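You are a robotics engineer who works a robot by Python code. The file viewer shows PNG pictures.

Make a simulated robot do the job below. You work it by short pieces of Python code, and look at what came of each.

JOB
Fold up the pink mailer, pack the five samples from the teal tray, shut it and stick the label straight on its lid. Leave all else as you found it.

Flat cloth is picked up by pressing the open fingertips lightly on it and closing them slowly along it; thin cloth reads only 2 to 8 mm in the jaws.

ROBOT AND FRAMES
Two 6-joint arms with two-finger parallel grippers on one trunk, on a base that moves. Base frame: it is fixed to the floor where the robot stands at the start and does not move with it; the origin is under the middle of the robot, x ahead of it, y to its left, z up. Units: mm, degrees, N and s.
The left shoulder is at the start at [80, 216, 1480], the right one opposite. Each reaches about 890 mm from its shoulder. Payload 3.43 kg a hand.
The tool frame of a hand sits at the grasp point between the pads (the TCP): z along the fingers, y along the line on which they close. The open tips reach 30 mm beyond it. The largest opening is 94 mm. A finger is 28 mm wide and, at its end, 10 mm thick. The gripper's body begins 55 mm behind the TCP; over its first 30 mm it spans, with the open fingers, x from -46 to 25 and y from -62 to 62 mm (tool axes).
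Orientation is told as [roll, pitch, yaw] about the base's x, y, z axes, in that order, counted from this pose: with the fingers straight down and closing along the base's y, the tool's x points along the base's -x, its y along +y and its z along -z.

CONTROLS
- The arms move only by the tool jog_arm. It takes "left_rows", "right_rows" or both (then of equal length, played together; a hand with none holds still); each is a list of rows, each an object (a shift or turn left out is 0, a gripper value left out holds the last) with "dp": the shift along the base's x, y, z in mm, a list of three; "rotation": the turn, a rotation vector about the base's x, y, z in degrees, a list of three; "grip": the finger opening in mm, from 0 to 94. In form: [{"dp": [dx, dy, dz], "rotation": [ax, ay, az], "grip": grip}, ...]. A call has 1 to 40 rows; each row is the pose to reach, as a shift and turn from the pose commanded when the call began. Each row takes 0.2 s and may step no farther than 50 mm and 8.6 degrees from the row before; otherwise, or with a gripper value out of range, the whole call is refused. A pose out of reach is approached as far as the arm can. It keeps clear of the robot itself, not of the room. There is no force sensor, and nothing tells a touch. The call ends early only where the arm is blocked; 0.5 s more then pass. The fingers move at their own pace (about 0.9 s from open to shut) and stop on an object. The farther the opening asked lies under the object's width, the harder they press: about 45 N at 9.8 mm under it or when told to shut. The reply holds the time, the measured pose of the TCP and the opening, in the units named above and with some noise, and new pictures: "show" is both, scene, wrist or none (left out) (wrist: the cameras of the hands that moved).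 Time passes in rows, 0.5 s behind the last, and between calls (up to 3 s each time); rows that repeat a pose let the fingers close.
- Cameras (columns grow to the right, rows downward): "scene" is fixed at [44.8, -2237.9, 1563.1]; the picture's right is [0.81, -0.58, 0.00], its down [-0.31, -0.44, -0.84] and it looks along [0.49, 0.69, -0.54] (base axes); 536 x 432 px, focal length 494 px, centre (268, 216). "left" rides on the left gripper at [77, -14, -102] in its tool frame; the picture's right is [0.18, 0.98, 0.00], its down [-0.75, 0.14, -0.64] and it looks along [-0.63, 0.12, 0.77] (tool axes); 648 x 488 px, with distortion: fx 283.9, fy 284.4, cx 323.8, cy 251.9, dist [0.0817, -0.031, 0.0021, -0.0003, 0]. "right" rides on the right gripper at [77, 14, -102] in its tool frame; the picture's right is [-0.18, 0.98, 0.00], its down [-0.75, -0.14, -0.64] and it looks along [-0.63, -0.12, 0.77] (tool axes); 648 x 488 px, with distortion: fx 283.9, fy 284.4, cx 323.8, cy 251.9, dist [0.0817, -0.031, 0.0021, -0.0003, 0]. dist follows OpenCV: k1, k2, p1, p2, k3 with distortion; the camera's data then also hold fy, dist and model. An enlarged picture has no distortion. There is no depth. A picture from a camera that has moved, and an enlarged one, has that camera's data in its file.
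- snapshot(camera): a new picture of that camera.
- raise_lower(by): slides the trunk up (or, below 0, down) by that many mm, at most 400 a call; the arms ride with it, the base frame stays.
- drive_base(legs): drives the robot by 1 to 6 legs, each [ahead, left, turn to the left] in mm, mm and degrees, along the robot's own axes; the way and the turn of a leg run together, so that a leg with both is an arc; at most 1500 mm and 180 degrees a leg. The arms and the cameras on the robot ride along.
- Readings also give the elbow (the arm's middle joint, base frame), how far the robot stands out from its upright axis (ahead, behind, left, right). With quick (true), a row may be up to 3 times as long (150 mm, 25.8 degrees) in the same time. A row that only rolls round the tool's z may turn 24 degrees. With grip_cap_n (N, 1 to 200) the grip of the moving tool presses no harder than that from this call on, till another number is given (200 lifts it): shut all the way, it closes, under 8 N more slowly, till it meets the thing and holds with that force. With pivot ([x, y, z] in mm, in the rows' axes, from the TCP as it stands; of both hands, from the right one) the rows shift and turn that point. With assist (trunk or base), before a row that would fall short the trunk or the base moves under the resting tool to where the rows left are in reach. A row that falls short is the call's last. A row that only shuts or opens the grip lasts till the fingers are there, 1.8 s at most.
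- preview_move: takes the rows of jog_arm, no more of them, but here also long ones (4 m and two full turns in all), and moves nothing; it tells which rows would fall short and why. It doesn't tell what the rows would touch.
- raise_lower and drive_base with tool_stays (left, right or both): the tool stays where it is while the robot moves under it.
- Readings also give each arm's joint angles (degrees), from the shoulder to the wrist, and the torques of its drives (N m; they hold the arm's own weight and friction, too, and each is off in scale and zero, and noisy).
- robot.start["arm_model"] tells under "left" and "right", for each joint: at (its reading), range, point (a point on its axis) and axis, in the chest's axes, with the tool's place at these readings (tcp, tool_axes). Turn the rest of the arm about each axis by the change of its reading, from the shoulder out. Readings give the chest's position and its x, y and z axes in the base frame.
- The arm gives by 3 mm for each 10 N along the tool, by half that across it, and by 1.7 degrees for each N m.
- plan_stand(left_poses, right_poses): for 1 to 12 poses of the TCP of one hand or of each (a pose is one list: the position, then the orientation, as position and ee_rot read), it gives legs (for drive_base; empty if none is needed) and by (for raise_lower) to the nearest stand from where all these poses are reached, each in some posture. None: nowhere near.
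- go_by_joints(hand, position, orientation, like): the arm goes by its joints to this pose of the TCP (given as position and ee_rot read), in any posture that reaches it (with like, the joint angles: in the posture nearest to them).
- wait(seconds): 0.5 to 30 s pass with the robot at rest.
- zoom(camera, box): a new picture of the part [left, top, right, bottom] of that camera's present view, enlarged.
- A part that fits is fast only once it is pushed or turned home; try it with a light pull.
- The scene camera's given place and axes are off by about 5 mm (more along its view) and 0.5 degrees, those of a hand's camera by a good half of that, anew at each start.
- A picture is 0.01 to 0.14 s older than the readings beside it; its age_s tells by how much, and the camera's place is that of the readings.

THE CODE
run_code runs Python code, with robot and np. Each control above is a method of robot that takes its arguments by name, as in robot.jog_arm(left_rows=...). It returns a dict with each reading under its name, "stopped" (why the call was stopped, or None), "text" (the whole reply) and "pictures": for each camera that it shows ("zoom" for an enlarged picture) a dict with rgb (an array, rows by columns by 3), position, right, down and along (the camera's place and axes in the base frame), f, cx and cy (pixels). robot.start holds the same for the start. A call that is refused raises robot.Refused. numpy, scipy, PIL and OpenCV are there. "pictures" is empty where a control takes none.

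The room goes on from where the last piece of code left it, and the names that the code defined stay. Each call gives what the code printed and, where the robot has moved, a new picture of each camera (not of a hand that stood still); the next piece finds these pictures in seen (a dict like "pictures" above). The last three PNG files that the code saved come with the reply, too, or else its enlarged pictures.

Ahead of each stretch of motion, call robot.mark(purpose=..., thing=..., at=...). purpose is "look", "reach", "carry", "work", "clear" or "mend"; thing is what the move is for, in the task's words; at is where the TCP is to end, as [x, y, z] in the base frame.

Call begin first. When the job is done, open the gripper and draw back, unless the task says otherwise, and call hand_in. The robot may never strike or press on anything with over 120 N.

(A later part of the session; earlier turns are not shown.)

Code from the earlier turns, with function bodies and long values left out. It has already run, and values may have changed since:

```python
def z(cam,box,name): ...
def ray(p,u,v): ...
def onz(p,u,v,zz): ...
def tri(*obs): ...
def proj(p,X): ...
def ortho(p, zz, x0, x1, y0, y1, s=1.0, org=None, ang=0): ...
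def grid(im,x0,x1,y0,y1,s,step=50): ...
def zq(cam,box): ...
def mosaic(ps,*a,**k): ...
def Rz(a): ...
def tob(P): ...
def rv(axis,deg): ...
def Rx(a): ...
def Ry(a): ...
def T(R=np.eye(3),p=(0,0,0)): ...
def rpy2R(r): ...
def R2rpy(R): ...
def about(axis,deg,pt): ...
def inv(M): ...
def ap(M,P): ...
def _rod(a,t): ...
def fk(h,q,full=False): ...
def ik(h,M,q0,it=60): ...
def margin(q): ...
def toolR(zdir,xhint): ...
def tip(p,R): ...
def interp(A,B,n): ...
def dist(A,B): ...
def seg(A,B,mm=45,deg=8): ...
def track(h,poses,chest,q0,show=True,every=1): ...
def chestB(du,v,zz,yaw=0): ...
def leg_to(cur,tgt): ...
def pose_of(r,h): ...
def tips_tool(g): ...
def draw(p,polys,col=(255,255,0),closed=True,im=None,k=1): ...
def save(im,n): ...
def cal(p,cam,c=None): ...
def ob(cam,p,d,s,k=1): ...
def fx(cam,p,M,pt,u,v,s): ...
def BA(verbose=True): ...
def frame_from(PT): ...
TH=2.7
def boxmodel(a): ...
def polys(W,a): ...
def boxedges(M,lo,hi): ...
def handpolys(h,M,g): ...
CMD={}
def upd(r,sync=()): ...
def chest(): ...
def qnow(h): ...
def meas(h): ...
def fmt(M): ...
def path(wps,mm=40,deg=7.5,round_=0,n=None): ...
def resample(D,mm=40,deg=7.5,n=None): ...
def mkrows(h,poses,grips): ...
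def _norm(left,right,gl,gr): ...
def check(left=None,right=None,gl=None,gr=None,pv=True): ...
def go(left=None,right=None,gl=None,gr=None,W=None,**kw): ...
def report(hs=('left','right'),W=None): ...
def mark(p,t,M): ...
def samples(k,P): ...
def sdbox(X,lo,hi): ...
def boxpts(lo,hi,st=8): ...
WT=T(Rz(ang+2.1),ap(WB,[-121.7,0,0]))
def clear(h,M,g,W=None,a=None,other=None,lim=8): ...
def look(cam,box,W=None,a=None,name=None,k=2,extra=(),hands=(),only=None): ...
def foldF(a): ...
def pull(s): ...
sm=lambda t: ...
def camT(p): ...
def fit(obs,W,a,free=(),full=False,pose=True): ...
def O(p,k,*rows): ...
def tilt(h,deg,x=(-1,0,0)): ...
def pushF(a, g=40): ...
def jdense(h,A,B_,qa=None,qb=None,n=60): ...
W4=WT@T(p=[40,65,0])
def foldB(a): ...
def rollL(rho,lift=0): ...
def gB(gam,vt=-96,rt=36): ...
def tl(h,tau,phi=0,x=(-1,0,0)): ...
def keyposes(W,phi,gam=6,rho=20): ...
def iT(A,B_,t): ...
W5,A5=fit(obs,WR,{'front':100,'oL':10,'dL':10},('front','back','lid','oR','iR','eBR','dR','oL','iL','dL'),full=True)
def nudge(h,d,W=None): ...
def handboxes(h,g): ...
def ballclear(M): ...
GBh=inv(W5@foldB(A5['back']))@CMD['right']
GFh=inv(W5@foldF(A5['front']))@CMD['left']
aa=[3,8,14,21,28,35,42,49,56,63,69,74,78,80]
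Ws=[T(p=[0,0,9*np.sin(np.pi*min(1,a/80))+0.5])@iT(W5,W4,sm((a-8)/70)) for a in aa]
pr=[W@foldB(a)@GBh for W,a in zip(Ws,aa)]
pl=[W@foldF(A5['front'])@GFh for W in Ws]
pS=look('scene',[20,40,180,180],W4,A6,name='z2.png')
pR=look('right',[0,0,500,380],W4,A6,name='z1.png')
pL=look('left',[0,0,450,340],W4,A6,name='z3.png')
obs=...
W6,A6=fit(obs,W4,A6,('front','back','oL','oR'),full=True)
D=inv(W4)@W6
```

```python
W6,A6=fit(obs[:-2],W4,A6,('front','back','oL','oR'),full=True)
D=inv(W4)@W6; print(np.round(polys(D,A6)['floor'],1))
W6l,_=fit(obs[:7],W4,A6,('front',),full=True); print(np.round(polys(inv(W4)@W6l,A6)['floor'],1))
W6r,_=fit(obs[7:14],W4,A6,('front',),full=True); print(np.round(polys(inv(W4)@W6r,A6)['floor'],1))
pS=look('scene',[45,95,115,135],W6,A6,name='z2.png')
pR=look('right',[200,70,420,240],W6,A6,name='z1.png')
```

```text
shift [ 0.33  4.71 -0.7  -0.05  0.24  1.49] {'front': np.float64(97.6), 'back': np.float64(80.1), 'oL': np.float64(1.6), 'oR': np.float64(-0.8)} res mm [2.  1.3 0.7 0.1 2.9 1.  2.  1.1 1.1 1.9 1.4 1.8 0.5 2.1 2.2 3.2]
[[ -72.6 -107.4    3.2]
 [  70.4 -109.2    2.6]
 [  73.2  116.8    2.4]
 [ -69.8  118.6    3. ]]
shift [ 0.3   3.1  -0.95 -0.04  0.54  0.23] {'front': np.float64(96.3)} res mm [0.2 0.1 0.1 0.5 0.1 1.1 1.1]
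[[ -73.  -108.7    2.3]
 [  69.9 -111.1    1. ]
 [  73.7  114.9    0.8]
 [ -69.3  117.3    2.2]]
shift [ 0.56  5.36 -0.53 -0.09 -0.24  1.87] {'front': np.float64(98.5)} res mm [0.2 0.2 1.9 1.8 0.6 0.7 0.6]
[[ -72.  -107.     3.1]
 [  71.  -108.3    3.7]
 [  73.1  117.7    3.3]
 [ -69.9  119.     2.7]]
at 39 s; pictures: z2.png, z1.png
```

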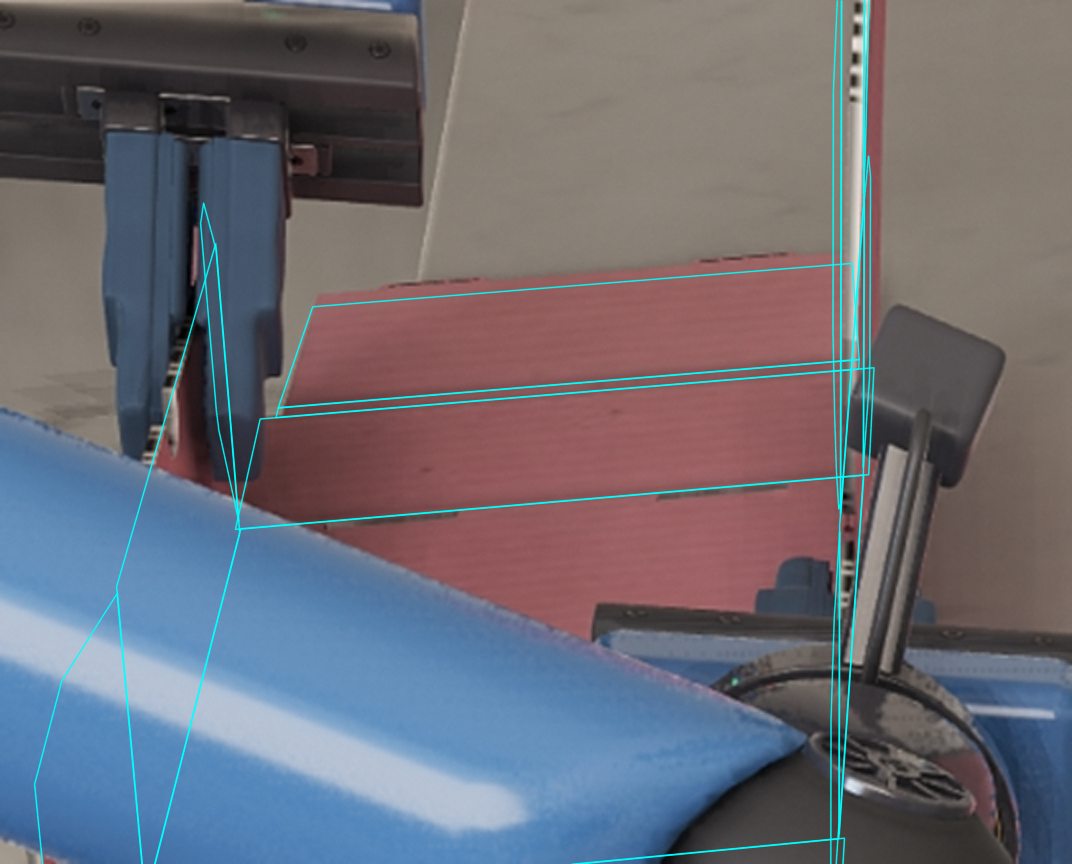

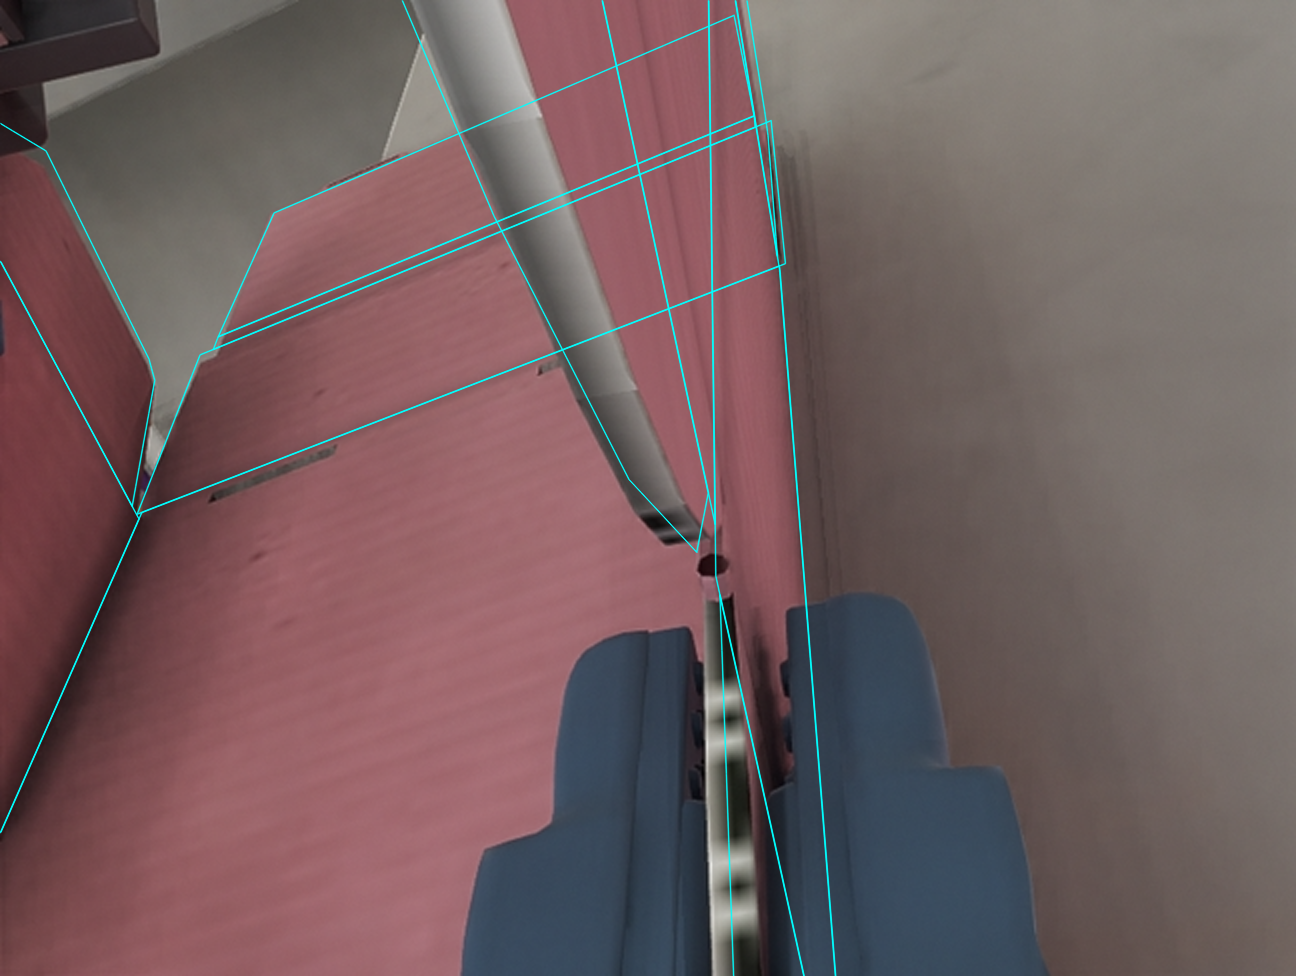

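```python
W6=W4@T(Rz(-0.75),[0.3,4.0,0]); A6={'front':76,'back':80,'eFR':-9,'eFL':-9,'oL':2}
Rdn=W6@T(p=[0,0,-1.8])@about([-1,0,0],0.7,[0,-110,0])@inv(W6)@CMD['right']
RE=tl('left',15,16)
def wallpt(wall,a,n,v,r_):
    return ap((foldF if wall=='F' else foldB)(a),[(-1 if wall=='F' else 1)*(71.5+r_),v,TH/2+n])
def earpose(W,wall,side,a,psi,rho,r_,R):
    s=1 if side=='L' else -1
    return W@tip(wallpt(wall,a,rho*np.sin(np.radians(psi)),s*(110.3+rho*np.cos(np.radians(psi))),r_),R)
def panel_d(h,M,g,W,a,k,parts=('tip-1','tip+1','fin-1','fin+1')):
    Mk,P=boxmodel(a)[k]; X=ap(inv(M)@W@Mk,samples(k,P)); HB=handboxes(h,g)
    return min(sdbox(X,*HB[n]).min() for n in parts)-TH/2
def contact_psi(h,W,A,wall,side,e,rho,r_,R):
    k='e'+wall+side; a=A['front' if wall=='F' else 'back']; lo,hi=e-70,e-5
    for i in range(12):
        m=(lo+hi)/2
        if panel_d(h,earpose(W,wall,side,a,m,rho,r_,R),0,W,dict(A,**{k:e}),k)>0: lo=m
        else: hi=m
    return lo
print([round(contact_psi('left',W6,A6,'F','L',e,44,22,RE)) for e in (-9,30,90,150)])
ES=earpose(W6,'F','L',76,-45,46,22,RE)
c0=CMD['left']; up=T(p=[0,0,36])@T(p=W6[:3,:3]@[-6,22,0])@c0
via=W6@tip([-118,120,80],(inv(W6)@iT(c0,ES,0.65))[:3,:3])
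up=T(iT(c0,ES,0.12)[:3,:3],up[:3,3])
pl=[c0]+path([c0,up,via,ES],30,8.2,round_=20)
check(left=pl,right=[Rdn],gl=[36]*5+[0])
for i,M in enumerate(pl): print(i,np.round(ap(inv(W6)@M,[0,0,30])),clear('left',M,36 if i<7 else 0,W6,A6,lim=8))
```

```text
[-33, 6, 75, 125]
left 15 rows; margin -1 maxstep [1. 2. 5. 4. 7. 9.] err 0.0 end [ 12. -29. 123.  18. -82. -16.]
right 15 rows; margin 19 maxstep [0. 1. 1. 1. 0. 1.] err 0.0 end [ 11.  20.  42.  79. -96.  71.]
left hand would fall short: row 5, 6, 7 (row 5: joint 5 at its end (1 is at the shoulder); short by 5.0 mm and 3.0 degrees; another posture of the arm reaches the last pose; with assist the robot looks for a place from which the rows are in reach)
0 [-65.  29.  56.] {'tip+1/front': -5.9, 'fin+1/front': -6.3}
1 [-69.  43.  76.] {'tip+1/front': -2.7}
2 [-74.  56.  89.] {'tip+1/front': 7.5}
3 [-81.  65.  88.] {}
4 [-88.  74.  86.] {}
5 [-94.  83.  85.] {}
6 [-100.   92.   83.] {}
7 [-106.  101.   82.] {'tip-1/front': 7.5}
8 [-112.  110.   81.] {}
9 [-117.  119.   79.] {}
10 [-116.  124.   68.] {}
11 [-115.  129.   54.] {'tip-1/eFL': 7.1}
12 [-113.  134.   41.] {'tip-1/eFL': 7.6, 'fin-1/eFL': 7.4}
13 [-111.  138.   28.] {}
14 [-108.  143.   15.] {}
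at 39 s; pictures: scene
```

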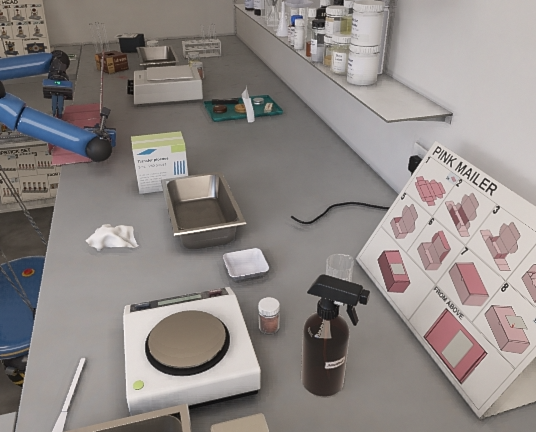

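```python
def polyline(P,t,rnd=0.12):
    P=np.array(P,float); s=np.r_[0,np.cumsum(np.linalg.norm(np.diff(P,axis=0),axis=1))]; s/=max(s[-1],1e-9)
    w=min(rnd,t,1-t); ts=t+np.linspace(-w,w,9)
    return np.array([np.interp(ts,s,P[:,k]).mean() for k in range(3)])
def jvia(h,A,B_,vias=(),W=None,qa=None,qb=None,mm=35,deg=8.2,t0=0,t1=1,rnd=0.1):
    """fingertip through the via points (in frame W); the turn follows the joints between t0 and t1 of the way"""
    W=WT if W is None else W
    J=jdense(h,A,B_,qa,qb,n=80); P=[ap(A,[0,0,30])]+[ap(W,v) for v in vias]+[ap(B_,[0,0,30])]
    D=[tip(polyline(P,t,rnd),J[int(round(80*np.clip((t-t0)/(t1-t0),0,1)))][:3,:3]) for t in np.linspace(0,1,161)]
    return resample(D,mm,deg)
def showpath(h,P,g,W,A,lim=8,every=1,other=None):
    for i,M in list(enumerate(P))[::every]:
        gi=g[min(i,len(g)-1)] if isinstance(g,list) else g
        print(i,np.round(ap(inv(W)@M,[0,0,30])),clear(h,M,gi,W,A,lim=lim,other=other))
c1=T(p=W6[:3,:3]@[-8,0,0])@c0
pl=[c1]+jvia('left',c1,ES,[(-80,55,92),(-122,118,92),(-120,138,45)],W6,t0=0.1,t1=0.95,mm=28)
gl=[50]*4+[0]
check(left=pl,right=[Rdn],gl=gl); showpath('left',pl,[50]*5+[30,10,0],W6,A6)
```

```text
left 19 rows; margin 5 maxstep [3. 1. 4. 2. 4. 8.] err 0.0 end [ 12. -29. 123.  18. -82. -16.]
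right 19 rows; margin 19 maxstep [0. 1. 1. 1. 0. 1.] err 0.0 end [ 11.  20.  42.  79. -96.  71.]
every row is in reach
0 [-73.  29.  56.] {'tip+1/front': 4.9, 'fin+1/front': 6.1}
1 [-76.  43.  75.] {}
2 [-79.  49.  82.] {}
3 [-82.  56.  87.] {}
4 [-86.  64.  91.] {}
5 [-91.  72.  92.] {}
6 [-97.  81.  92.] {}
7 [-103.   89.   92.] {}
8 [-109.   98.   92.] {}
9 [-114.  106.   91.] {}
10 [-118.  113.   88.] {}
11 [-120.  120.   83.] {}
12 [-121.  125.   76.] {}
13 [-121.  129.   67.] {}
14 [-120.  132.   58.] {}
15 [-119.  136.   48.] {}
16 [-117.  138.   39.] {}
17 [-114.  140.   30.] {}
18 [-108.  143.   15.] {}
at 39 s; pictures: scene
```

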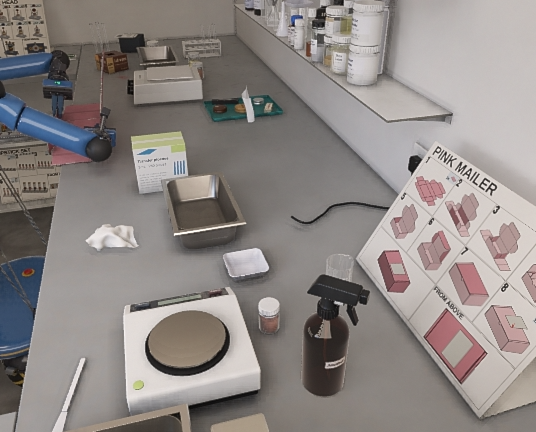

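```python
mark('reach','pink mailer left front ear',ES)
r=go(left=[c0,c0]+pl,right=[Rdn],gl=[None,24]+[50]*5+[0],W=W6)
pS=look('scene',[30,70,130,160],W6,A6,name='z2.png',only=['front','eFL','floor','iL'])
pR=look('right',[0,20,420,340],W6,A6,name='z1.png',only=['front','eFL','floor','iL'])
```

```text
left tip [-108.6  143.3   14.1] z [ 0.26 -0.26 -0.93] | meas-cmd [-0.1  0.5 -0.7] [ 0.1  0.1 -0.5] gap 0.0 q [11.9, -29.3, 0.0, 123.2, 18.4, -82.5, -16.5] tau [2.04, -0.33, 0.52, 8.47, 0.24, 0.26, -0.17]
right tip [ 80.4 -99.9  47.5] z [-0.03  0.99 -0.11] | meas-cmd [-0.8  0.4  2.1] [ 0.5  0.2 -0.1] gap 6.3 q [10.5, 20.0, 0.0, 42.2, 79.4, -96.7, 71.3] tau [0.72, 9.48, -0.88, 4.01, -0.3, 1.15, -0.38]
t 44.5 chest [37.9, -438.7, 1479.5]
at 44 s; pictures: scene, left, z2.png, z1.png
```

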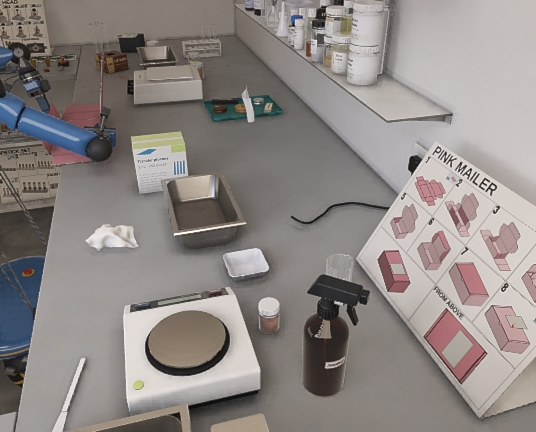

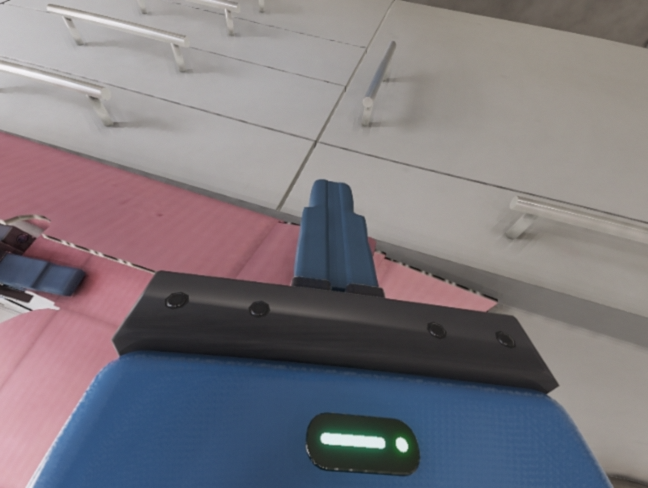

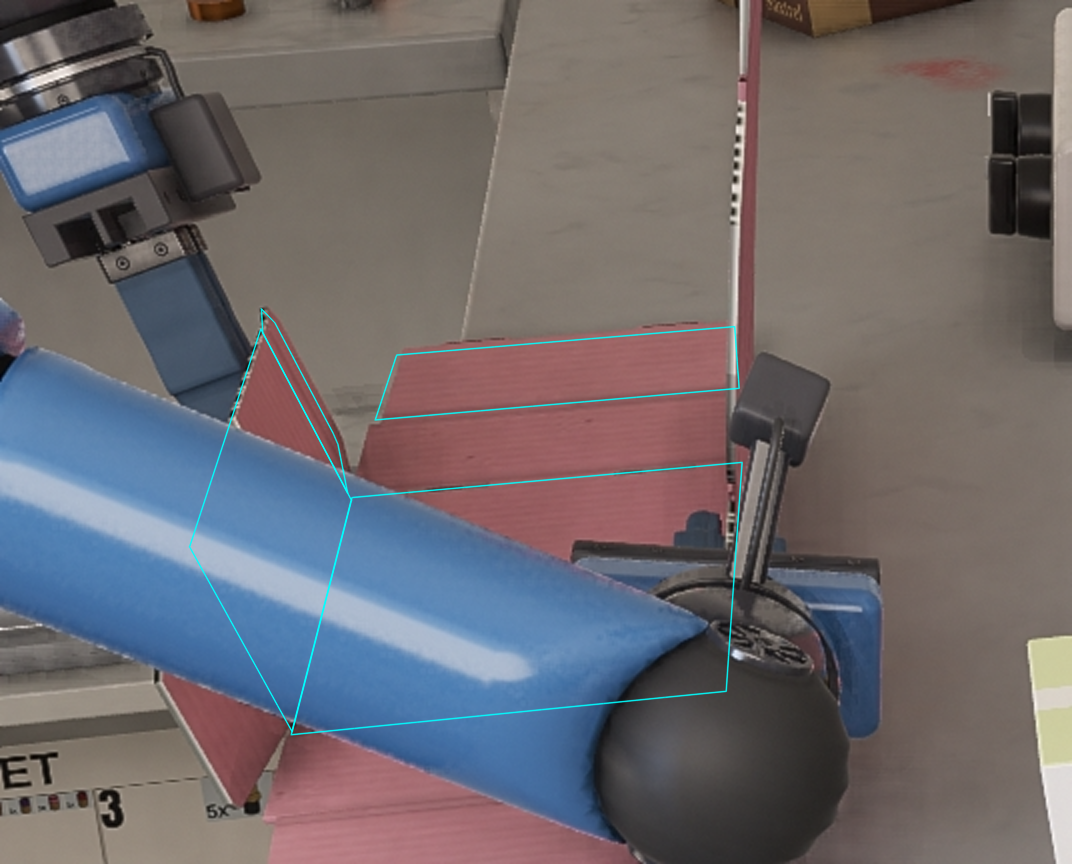

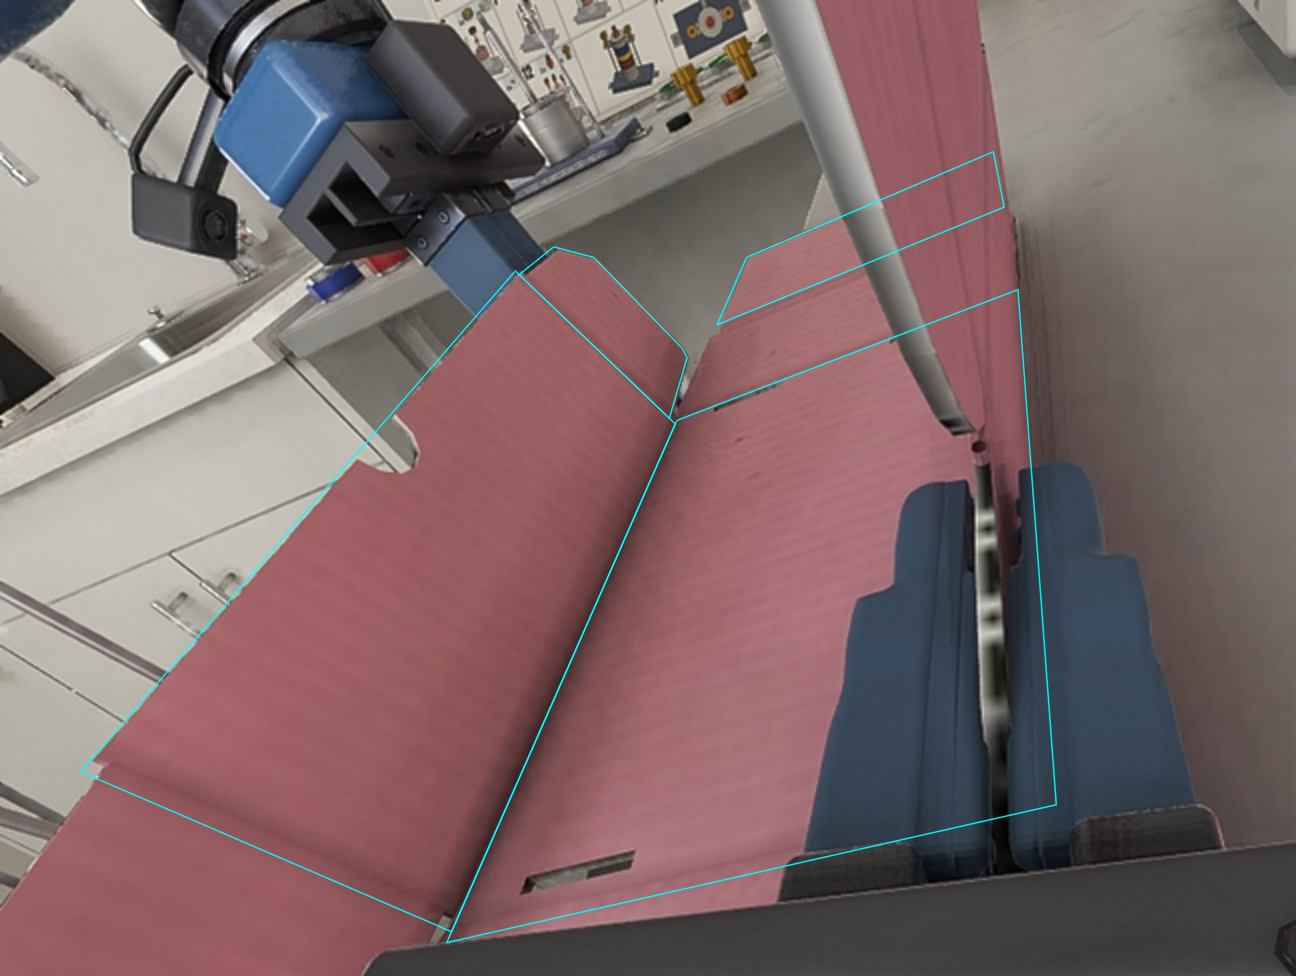

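```python
pl=[earpose(W6,'F','L',76,ps_,44,21,RE) for ps_ in (-28,-8,14,36,58,80,100,116,126)]
check(left=pl,pv=False)
mark('work','pink mailer left front ear',pl[-1])
r=go(left=pl,W=W6)
A6['eFL']=150
pR=look('right',[100,20,340,260],W6,A6,name='z1.png',only=['front','eFL','floor','iL'])
pL=look('left',[100,50,550,350],W6,A6,name='z2.png',only=['front','eFL','floor','iL'])
```

```text
left 9 rows; margin 24 maxstep [4. 3. 1. 1. 2. 4.] err 0.0 end [ -6. -19. 119.  14. -84.   3.]
left tip [-48.4  93.9  32.7] z [ 0.25 -0.23 -0.94] | meas-cmd [-5.8  8.6  2.7] [ 1.7  1.1 -0.3] gap 0.0 q [-5.2, -19.5, 0.0, 120.7, 12.5, -85.7, 2.0] tau [-4.89, 10.5, 0.88, 10.97, 5.22, 3.86, 0.06]
t 46.5 chest [39.1, -440.0, 1480.1]
at 47 s; pictures: scene, right, left, z1.png, z2.png
```

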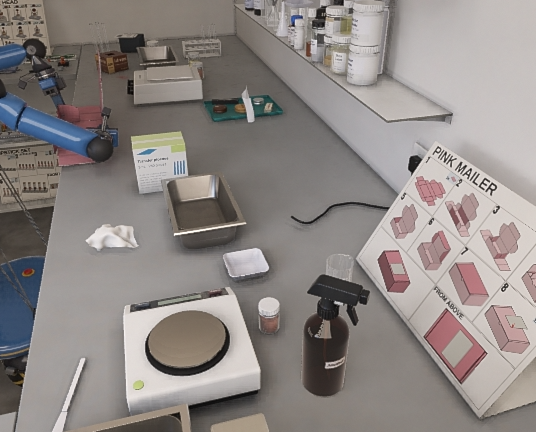

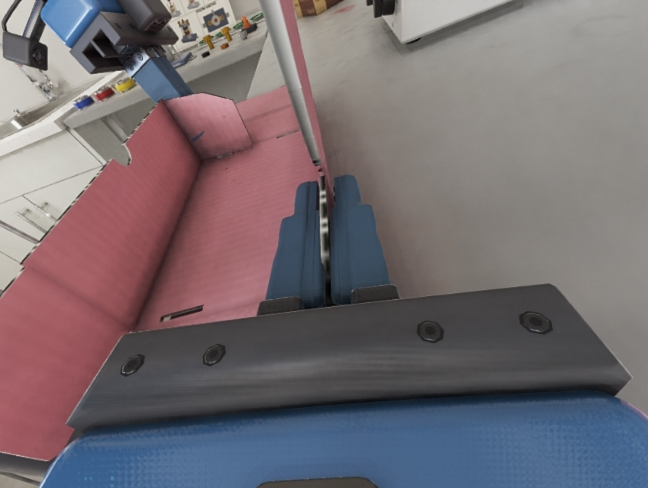

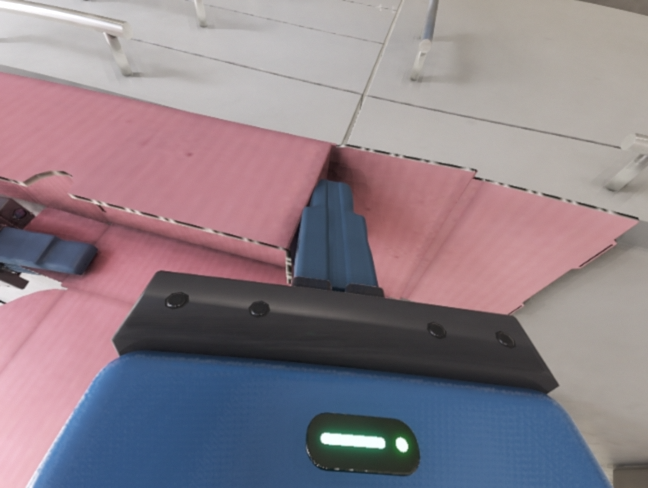

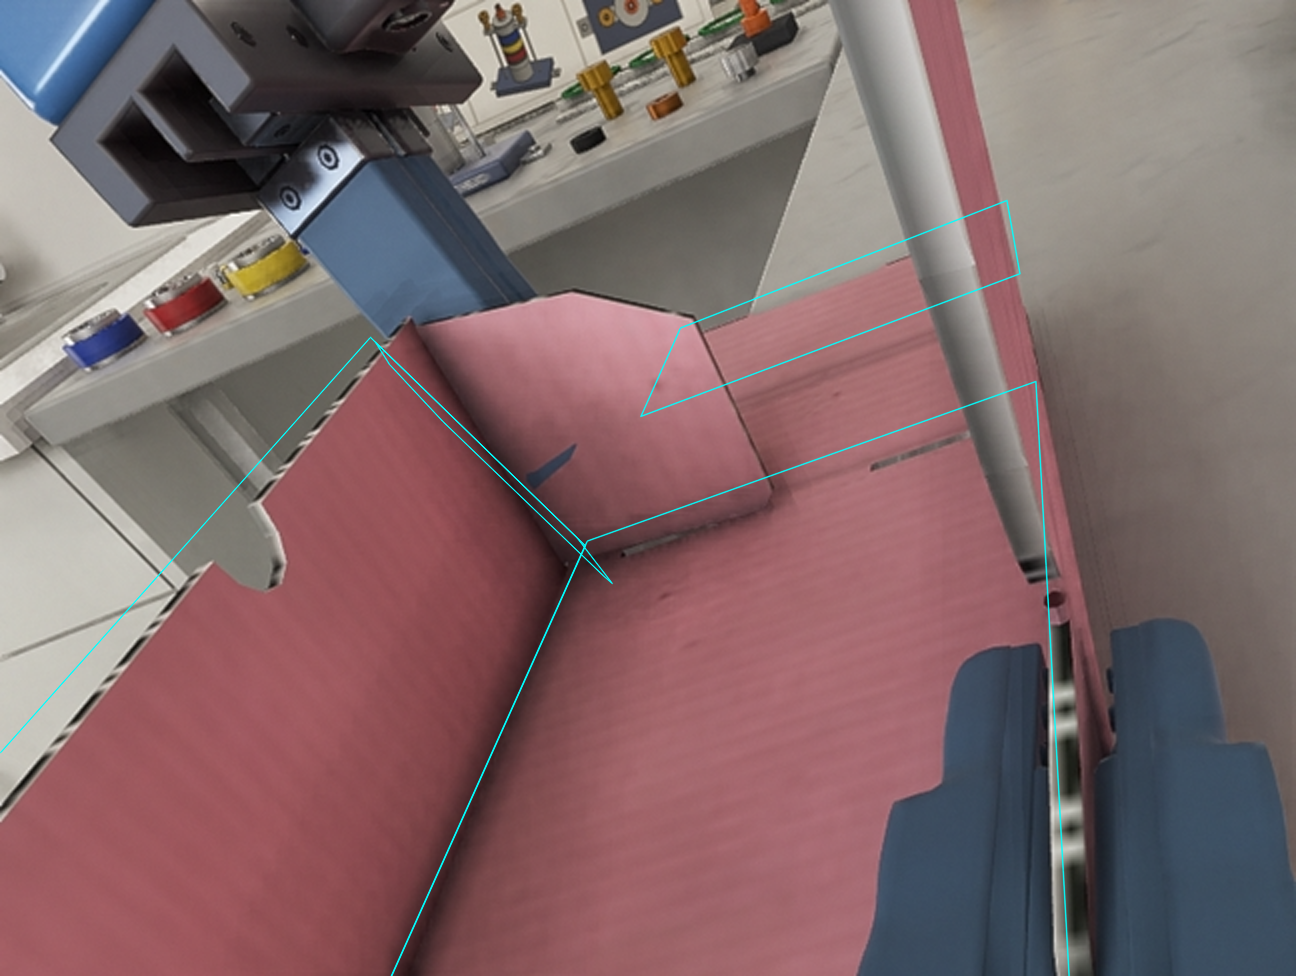

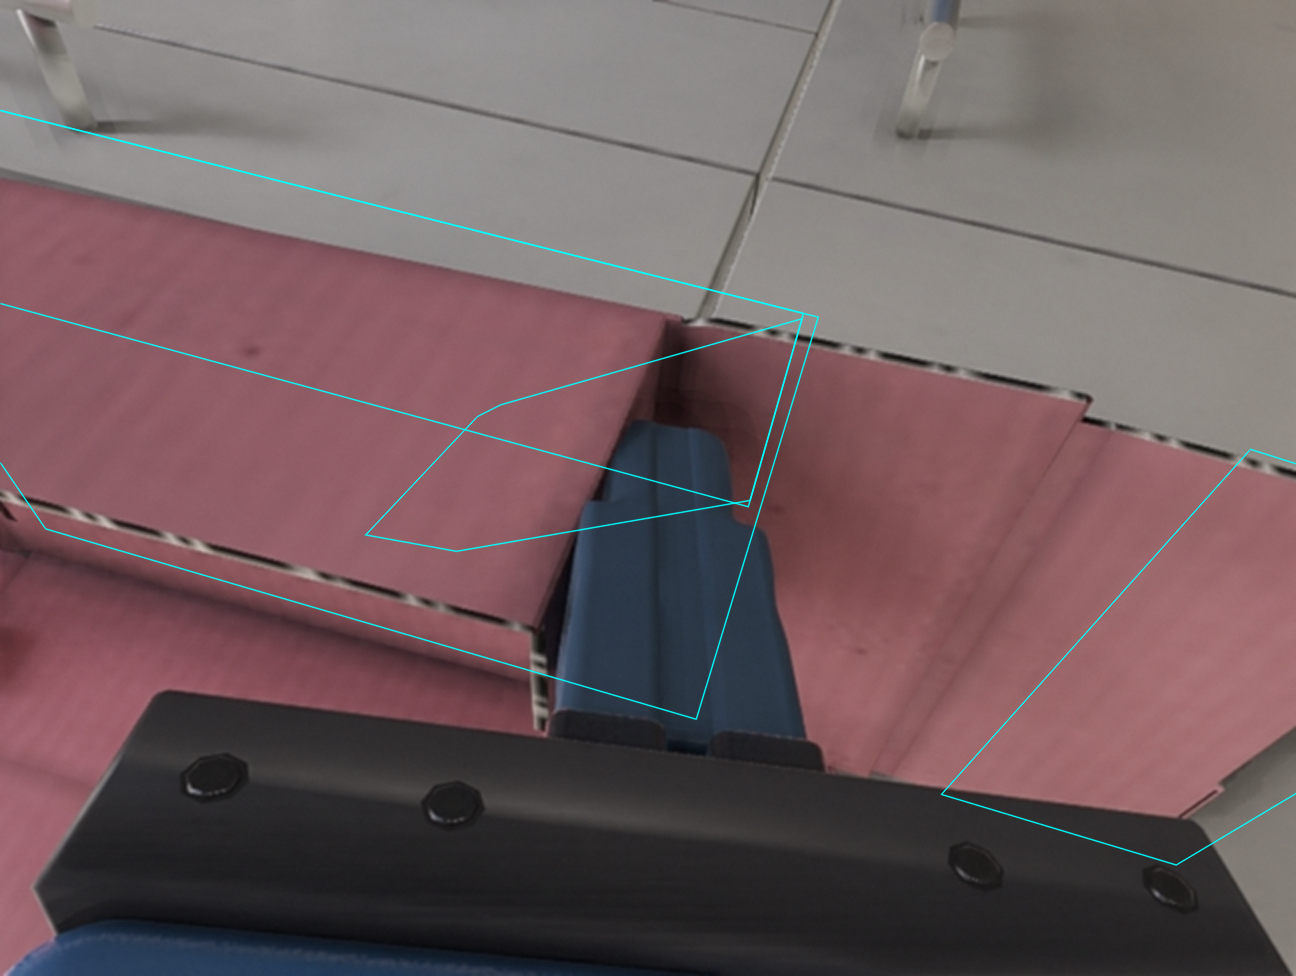

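```python
pR2=look('right',[0,200,420,470],name='z3.png')
report(W=W6)
obs=O(pR,2,(622,555,'floor',(-52.5,106.3)),(872,468,'floor',(23,106.3)),(410,318,'front',(-142.5,110.3,1.35)),(574,290,'eFL',(-138,153,1.35)),(696,317,'eFL',(-125,177,1.35)),(773,490,'eFL',(-78,177,1.35)),(213,563,'front',(-142.5,-10,1.35)),(255,505,'front',(-142.5,10,1.35)))+\
 O(pL,2,(1088,401,'oL',(-72.7,184)),(532,630,'front',(-142.5,110.3,1.35)))
W7,A7=fit(obs,W6,dict(A6,front=90,eFL=100),('front','eFL'))
```

```text
left tip [-48.4  93.9  32.7] z [ 0.25 -0.23 -0.94] | meas-cmd [-5.8  8.6  2.7] [ 1.7  1.1 -0.3] gap 0.0 q [-5.2, -19.5, 0.0, 120.7, 12.5, -85.7, 2.0] tau [-4.89, 10.5, 0.88, 10.97, 5.22, 3.86, 0.06]
right tip [  90.4 -112.1   48.1] z [ 0.    0.99 -0.13] | meas-cmd [  8.2 -11.8   3.3] [-0.6 -2.2 -1.6] gap 6.3 q [12.1, 20.3, 0.0, 42.8, 78.7, -96.1, 69.7] tau [-14.97, -3.35, -1.03, -0.59, -0.19, -5.12, 0.74]
t 46.5 chest [39.1, -440.0, 1480.1]
shift [  8.99 -16.84   2.9    0.    -0.    -0.  ] {'front': np.float64(92.0), 'eFL': np.float64(92.8)} res mm [3.7 2.2 3.7 1.7 0.1 2.8 5.1 6.  3.6 6.7]
at 47 s; pictures: z3.png
```

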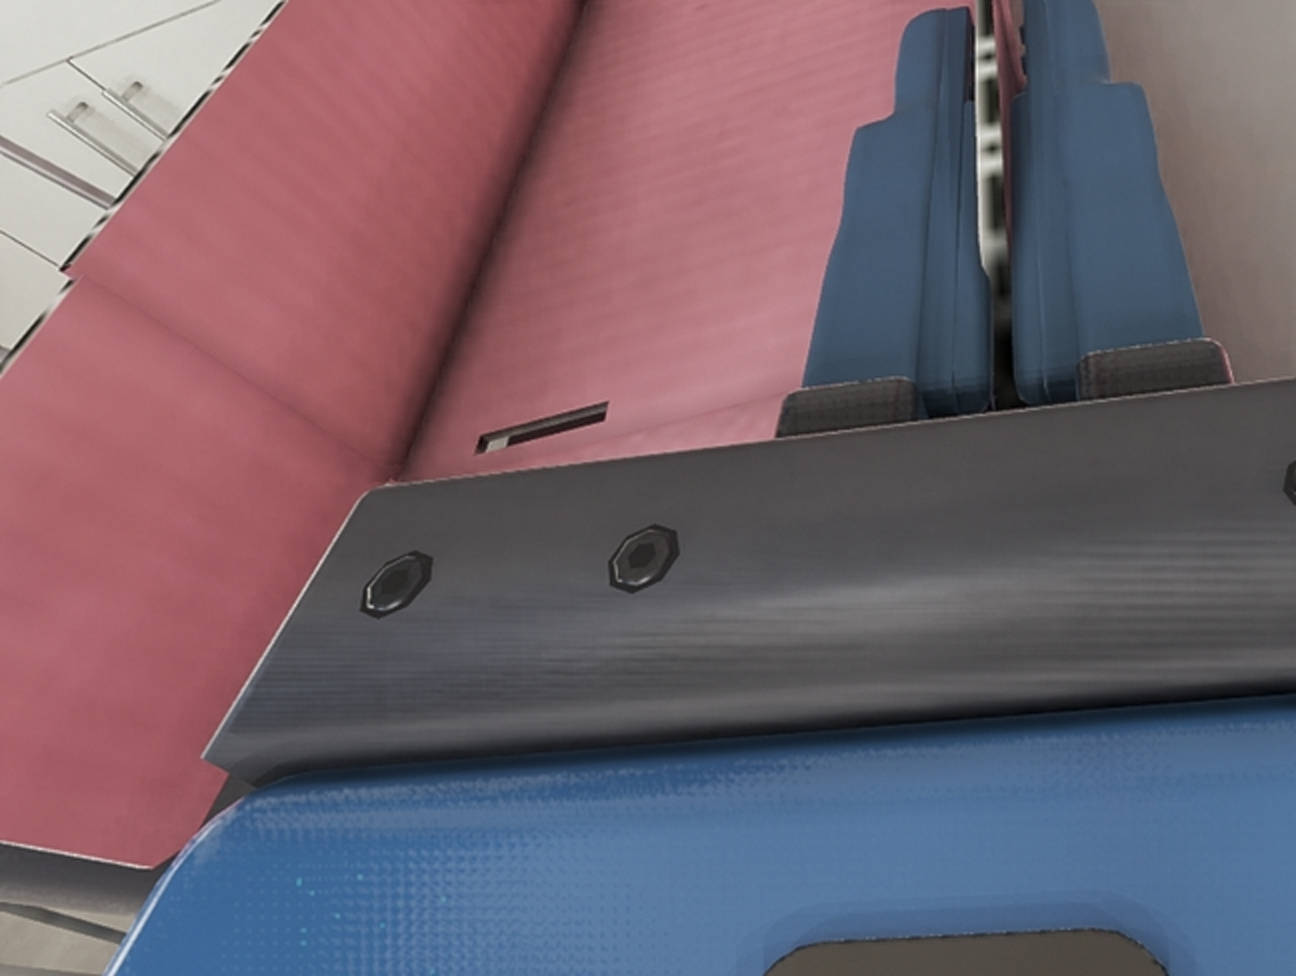

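```python
c=CMD['left']; pl=[T(p=W6[:3,:3]@d)@c for d in ([-4,20,1],[-2,42,1],[2,62,0],[4,76,0])]
mark('mend','pink mailer left front ear',pl[-1])
r=go(left=pl,W=W6); report(['right'],W6)
pR=look('right',[0,20,420,340],W6,A6,name='z1.png',only=['front','floor','iL'])
pL=look('left',[0,50,648,350],name='z2.png')
pS=look('scene',[30,70,130,160],W6,A6,name='z3.png',only=['front','floor','iL'])
```

```text
left tip [-37.  160.4  28.6] z [ 0.26 -0.26 -0.93] | meas-cmd [ 1.1  0.1 -1.7] [ 0.   0.1 -0.4] gap 0.0 q [12.0, -17.0, 0.0, 118.0, 18.4, -89.2, -14.3] tau [2.35, 2.29, -0.21, 7.73, 0.21, 0.46, -0.25]
t 47.7 chest [38.6, -440.2, 1480.1]
right tip [  82.9 -102.1   47.2] z [-0.02  0.99 -0.11] | meas-cmd [ 1.5 -1.8  2. ] [ 0.2 -0.4 -0.4] gap 6.5 q [10.8, 19.8, 0.0, 43.0, 79.3, -96.4, 71.3] tau [-1.03, 5.97, -1.02, 2.23, -1.0, 0.2, -0.11]
t 47.7 chest [38.6, -440.2, 1480.1]
at 48 s; pictures: scene, right, left, z1.png, z2.png, z3.png
```

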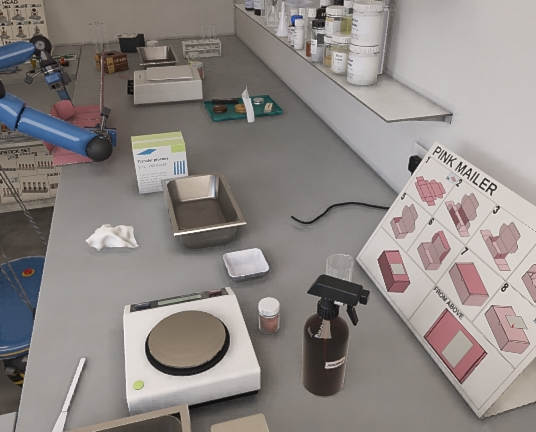

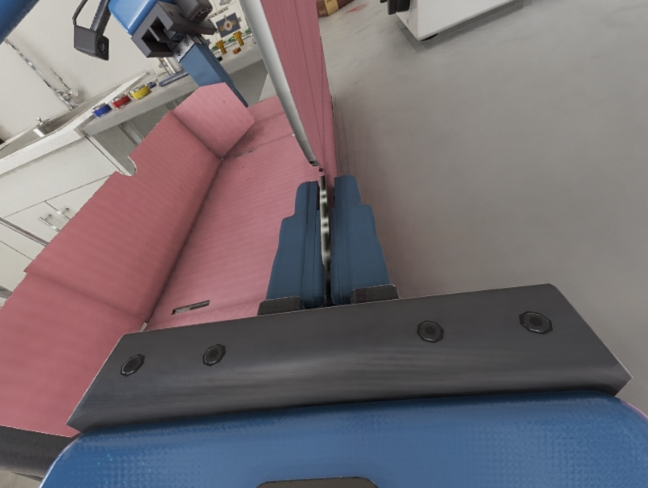

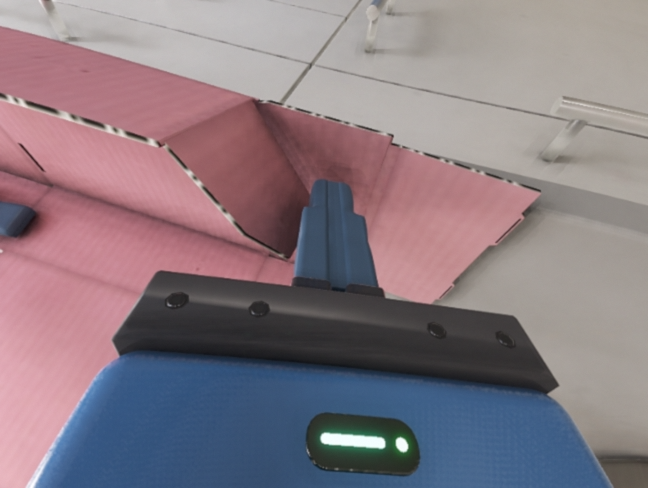

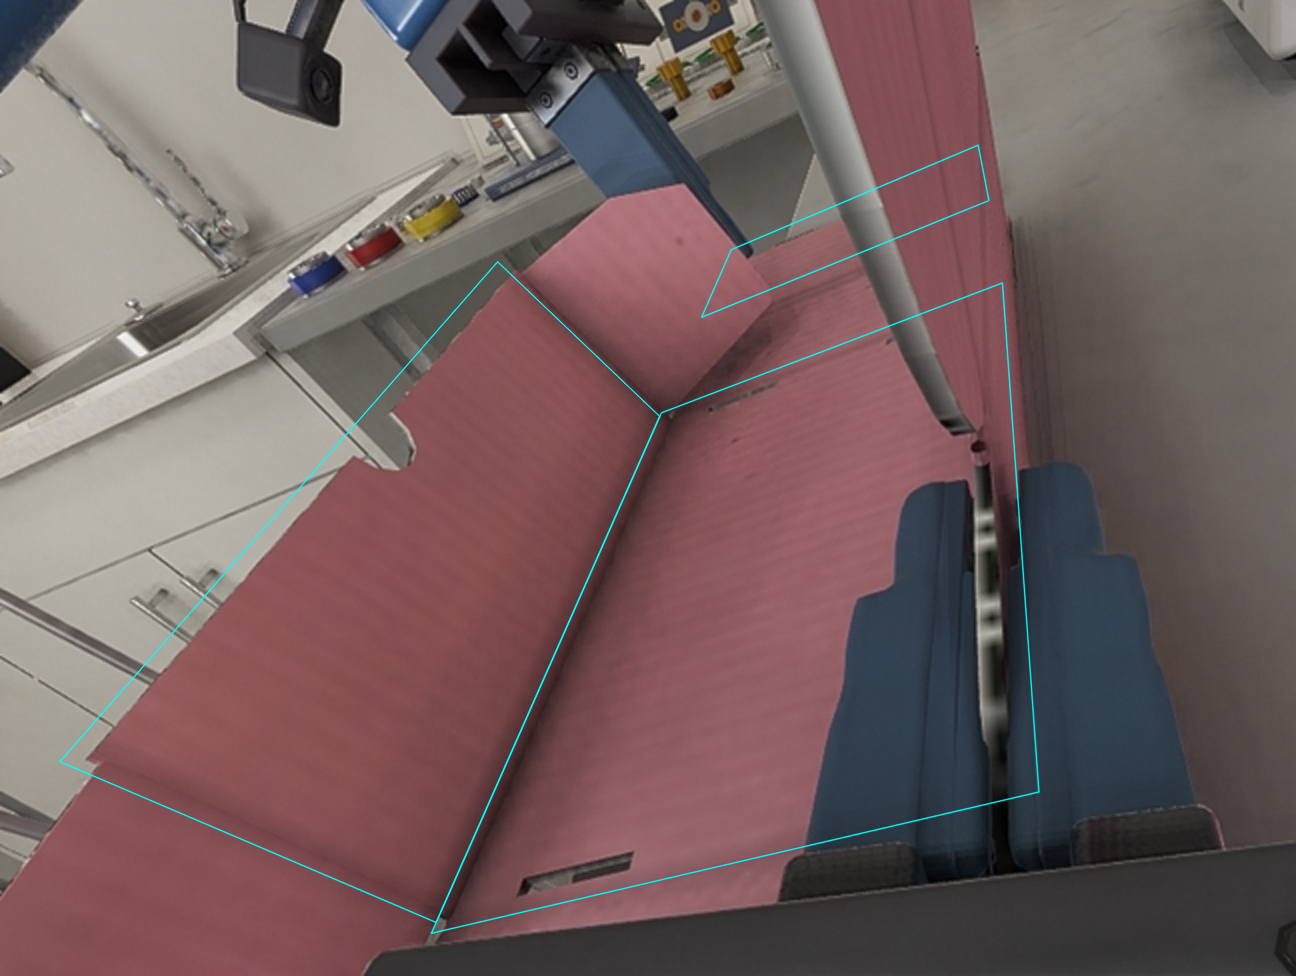

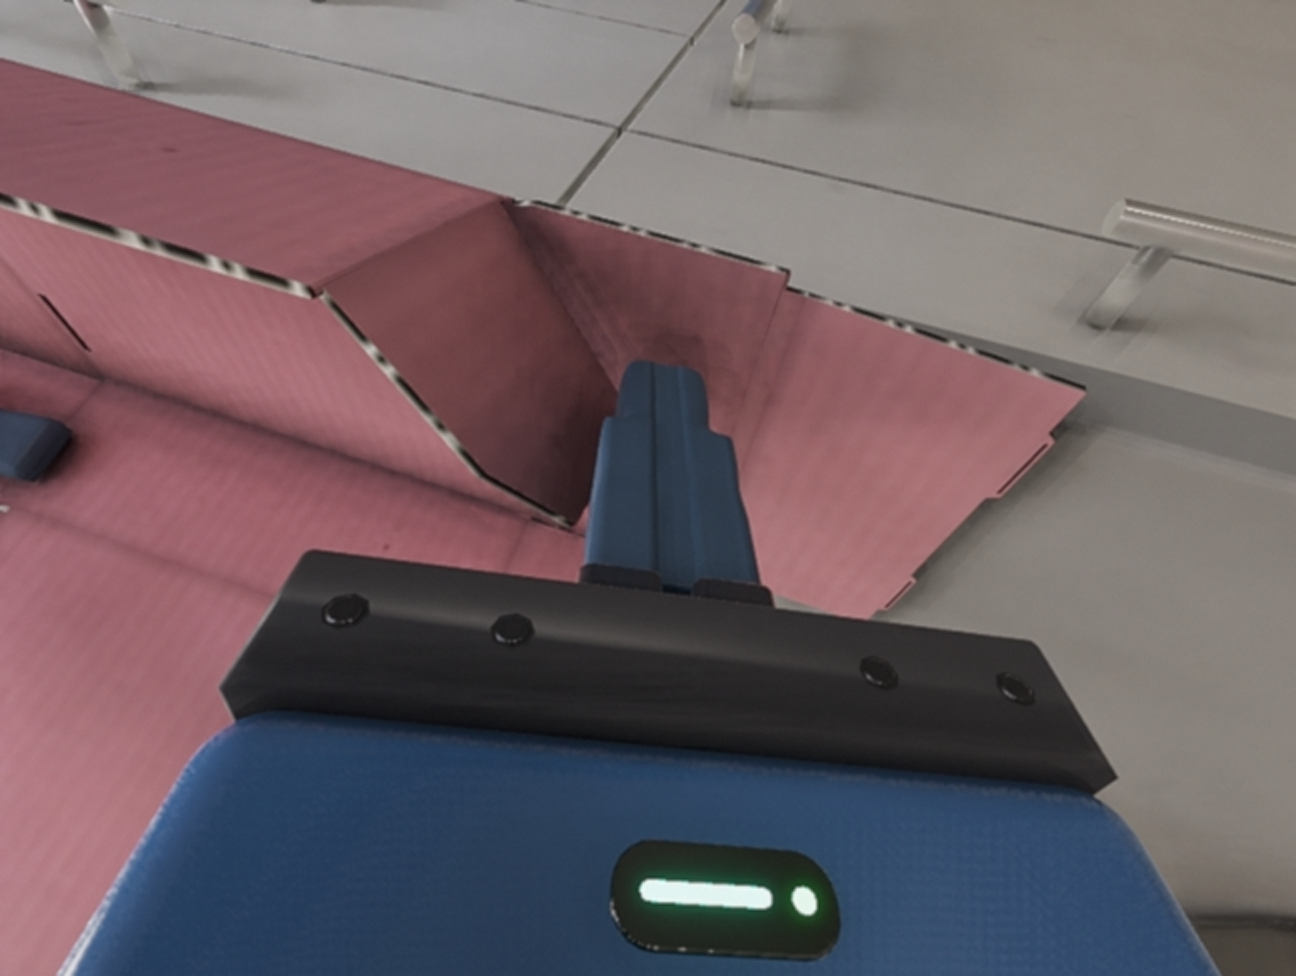

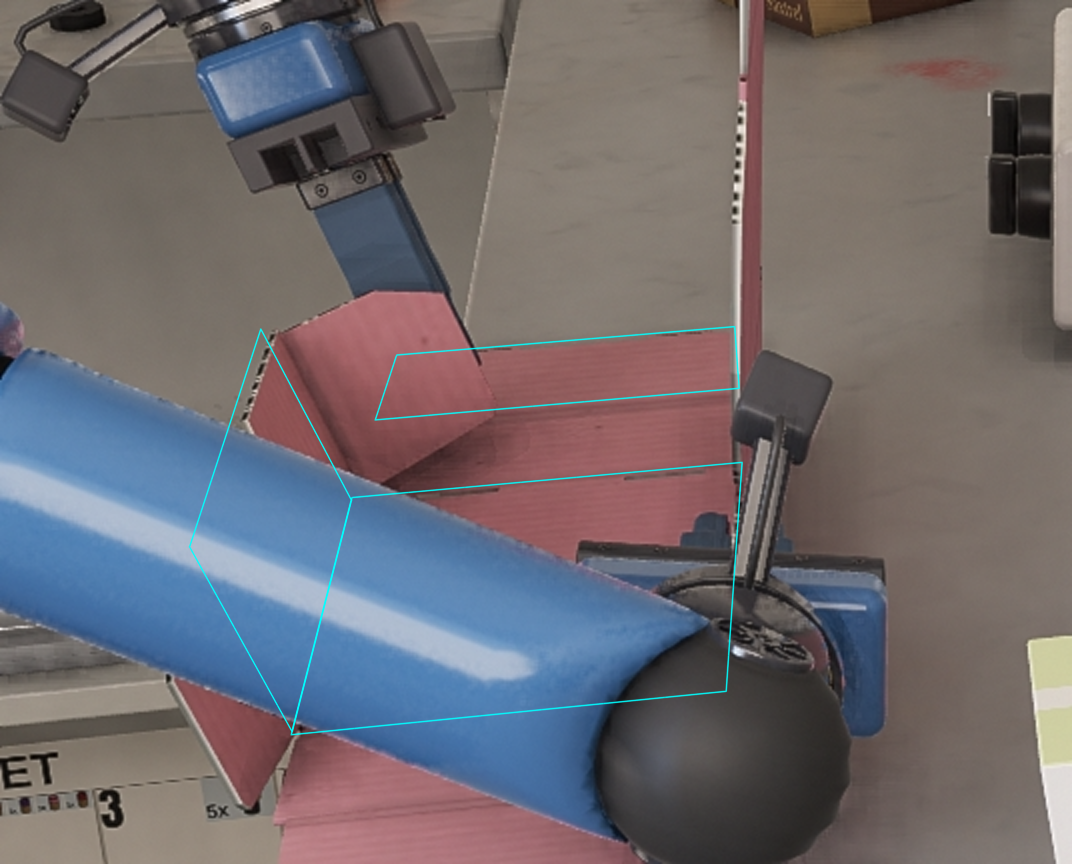

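```python
obs=O(pR,2,(709,410,'floor',(-52.5,106.3)),(779,382,'floor',(-23,106.3)),(520,886,'floor',(-52.5,-106.3)),(633,860,'floor',(-23,-106.3)),(510,277,'front',(-142.5,110.3,1.35)),(88,759,'front',(-142.5,-110.3,1.35)),(612,198,'eFL',(-138,153,1.35)),(684,183,'eFL',(-125,177,1.35)),(775,300,'eFL',(-78,177,1.35)))+\
 O(pL,2,(789,273,'oL',(-72.7,184)),(1085,391,'iL',(-66,259.3)),(318,293,'front',(-142.5,110.3,1.35)),(486,478,'eFL',(-138,153,1.35)),(572,524,'eFL',(-125,177,1.35)))+\
 O(pS,2,(376,291,'eFL',(-138,153,1.35)),(444,293,'eFL',(-125,177,1.35)),(498,412,'eFL',(-78,177,1.35)),(624,479,'floor',(23,106.3)))
W7,A7=fit(obs,W6,dict(A6,front=76,eFL=50),('front','eFL','oL'))
print(clear('left',meas('left'),0,W7,A7,lim=15))
```

```text
shift [ 5.5  -3.37  0.41  0.   -0.    0.  ] {'front': np.float64(79.0), 'eFL': np.float64(48.3), 'oL': np.float64(2.7)} res mm [2.9 2.5 2.9 2.3 9.2 2.5 5.8 3.6 6.2 2.6 2.6 4.  1.3 0.9 1.5 1.9 1.9 0.7]
{'tip-1/eFL': -0.5, 'fin-1/eFL': 1.2, 'tip+1/eFL': 8.0, 'fin+1/eFL': 14.0}
at 48 s; pictures: none, as the robot has not moved
```

```python
W7=W6@T(Rz(0.2),[4.0,-2.5,0]); A7.update(front=78)
print([round(contact_psi('left',W7,A7,'F','L',e,57,20,RE)) for e in (48,90,110,130,150)])
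pl=[earpose(W7,'F','L',78,ps_,57,20,RE) for ps_ in (52,66,80,92)]
print([np.round(ap(inv(W7)@M,[0,0,30])) for M in [CMD['left']]+pl])
mark('work','pink mailer left front ear',pl[-1])
r=go(left=pl,W=W7); report(['right'],W7)
pL=look('left',[100,50,550,350],W7,dict(A7,eFL=110),name='z2.png',only=['front','eFL','oL'])
pR=look('right',[100,20,340,260],W7,dict(A7,eFL=110),name='z1.png',only=['front','eFL','floor'])
```

```text
[31, 79, 94, 112, 130]
[array([-41., 163.,  30.]), array([-32., 145.,  30.]), array([-25., 133.,  32.]), array([-21., 120.,  33.]), array([-20., 108.,  33.])]
left tip [-19.2 108.   33. ] z [ 0.26 -0.26 -0.93] | meas-cmd [ 0.9 -0.4  0.3] [ 0.2  0.2 -0. ] gap 0.0 q [-1.1, -14.8, 0.0, 116.8, 15.0, -86.4, -1.2] tau [2.89, 3.45, -0.15, 8.09, 0.39, 0.54, -0.33]
t 49.1 chest [38.1, -439.7, 1480.7]
right tip [ 78.6 -99.8  47.2] z [-0.02  0.99 -0.11] | meas-cmd [ 1.5 -1.7  2. ] [ 0.2 -0.3 -0.4] gap 6.5 q [10.8, 19.8, 0.0, 42.9, 79.3, -96.4, 71.3] tau [-1.2, 5.68, -0.93, 2.88, -0.97, 0.2, -0.11]
t 49.1 chest [38.1, -439.7, 1480.7]
at 49 s; pictures: scene, left, z2.png, z1.png
```

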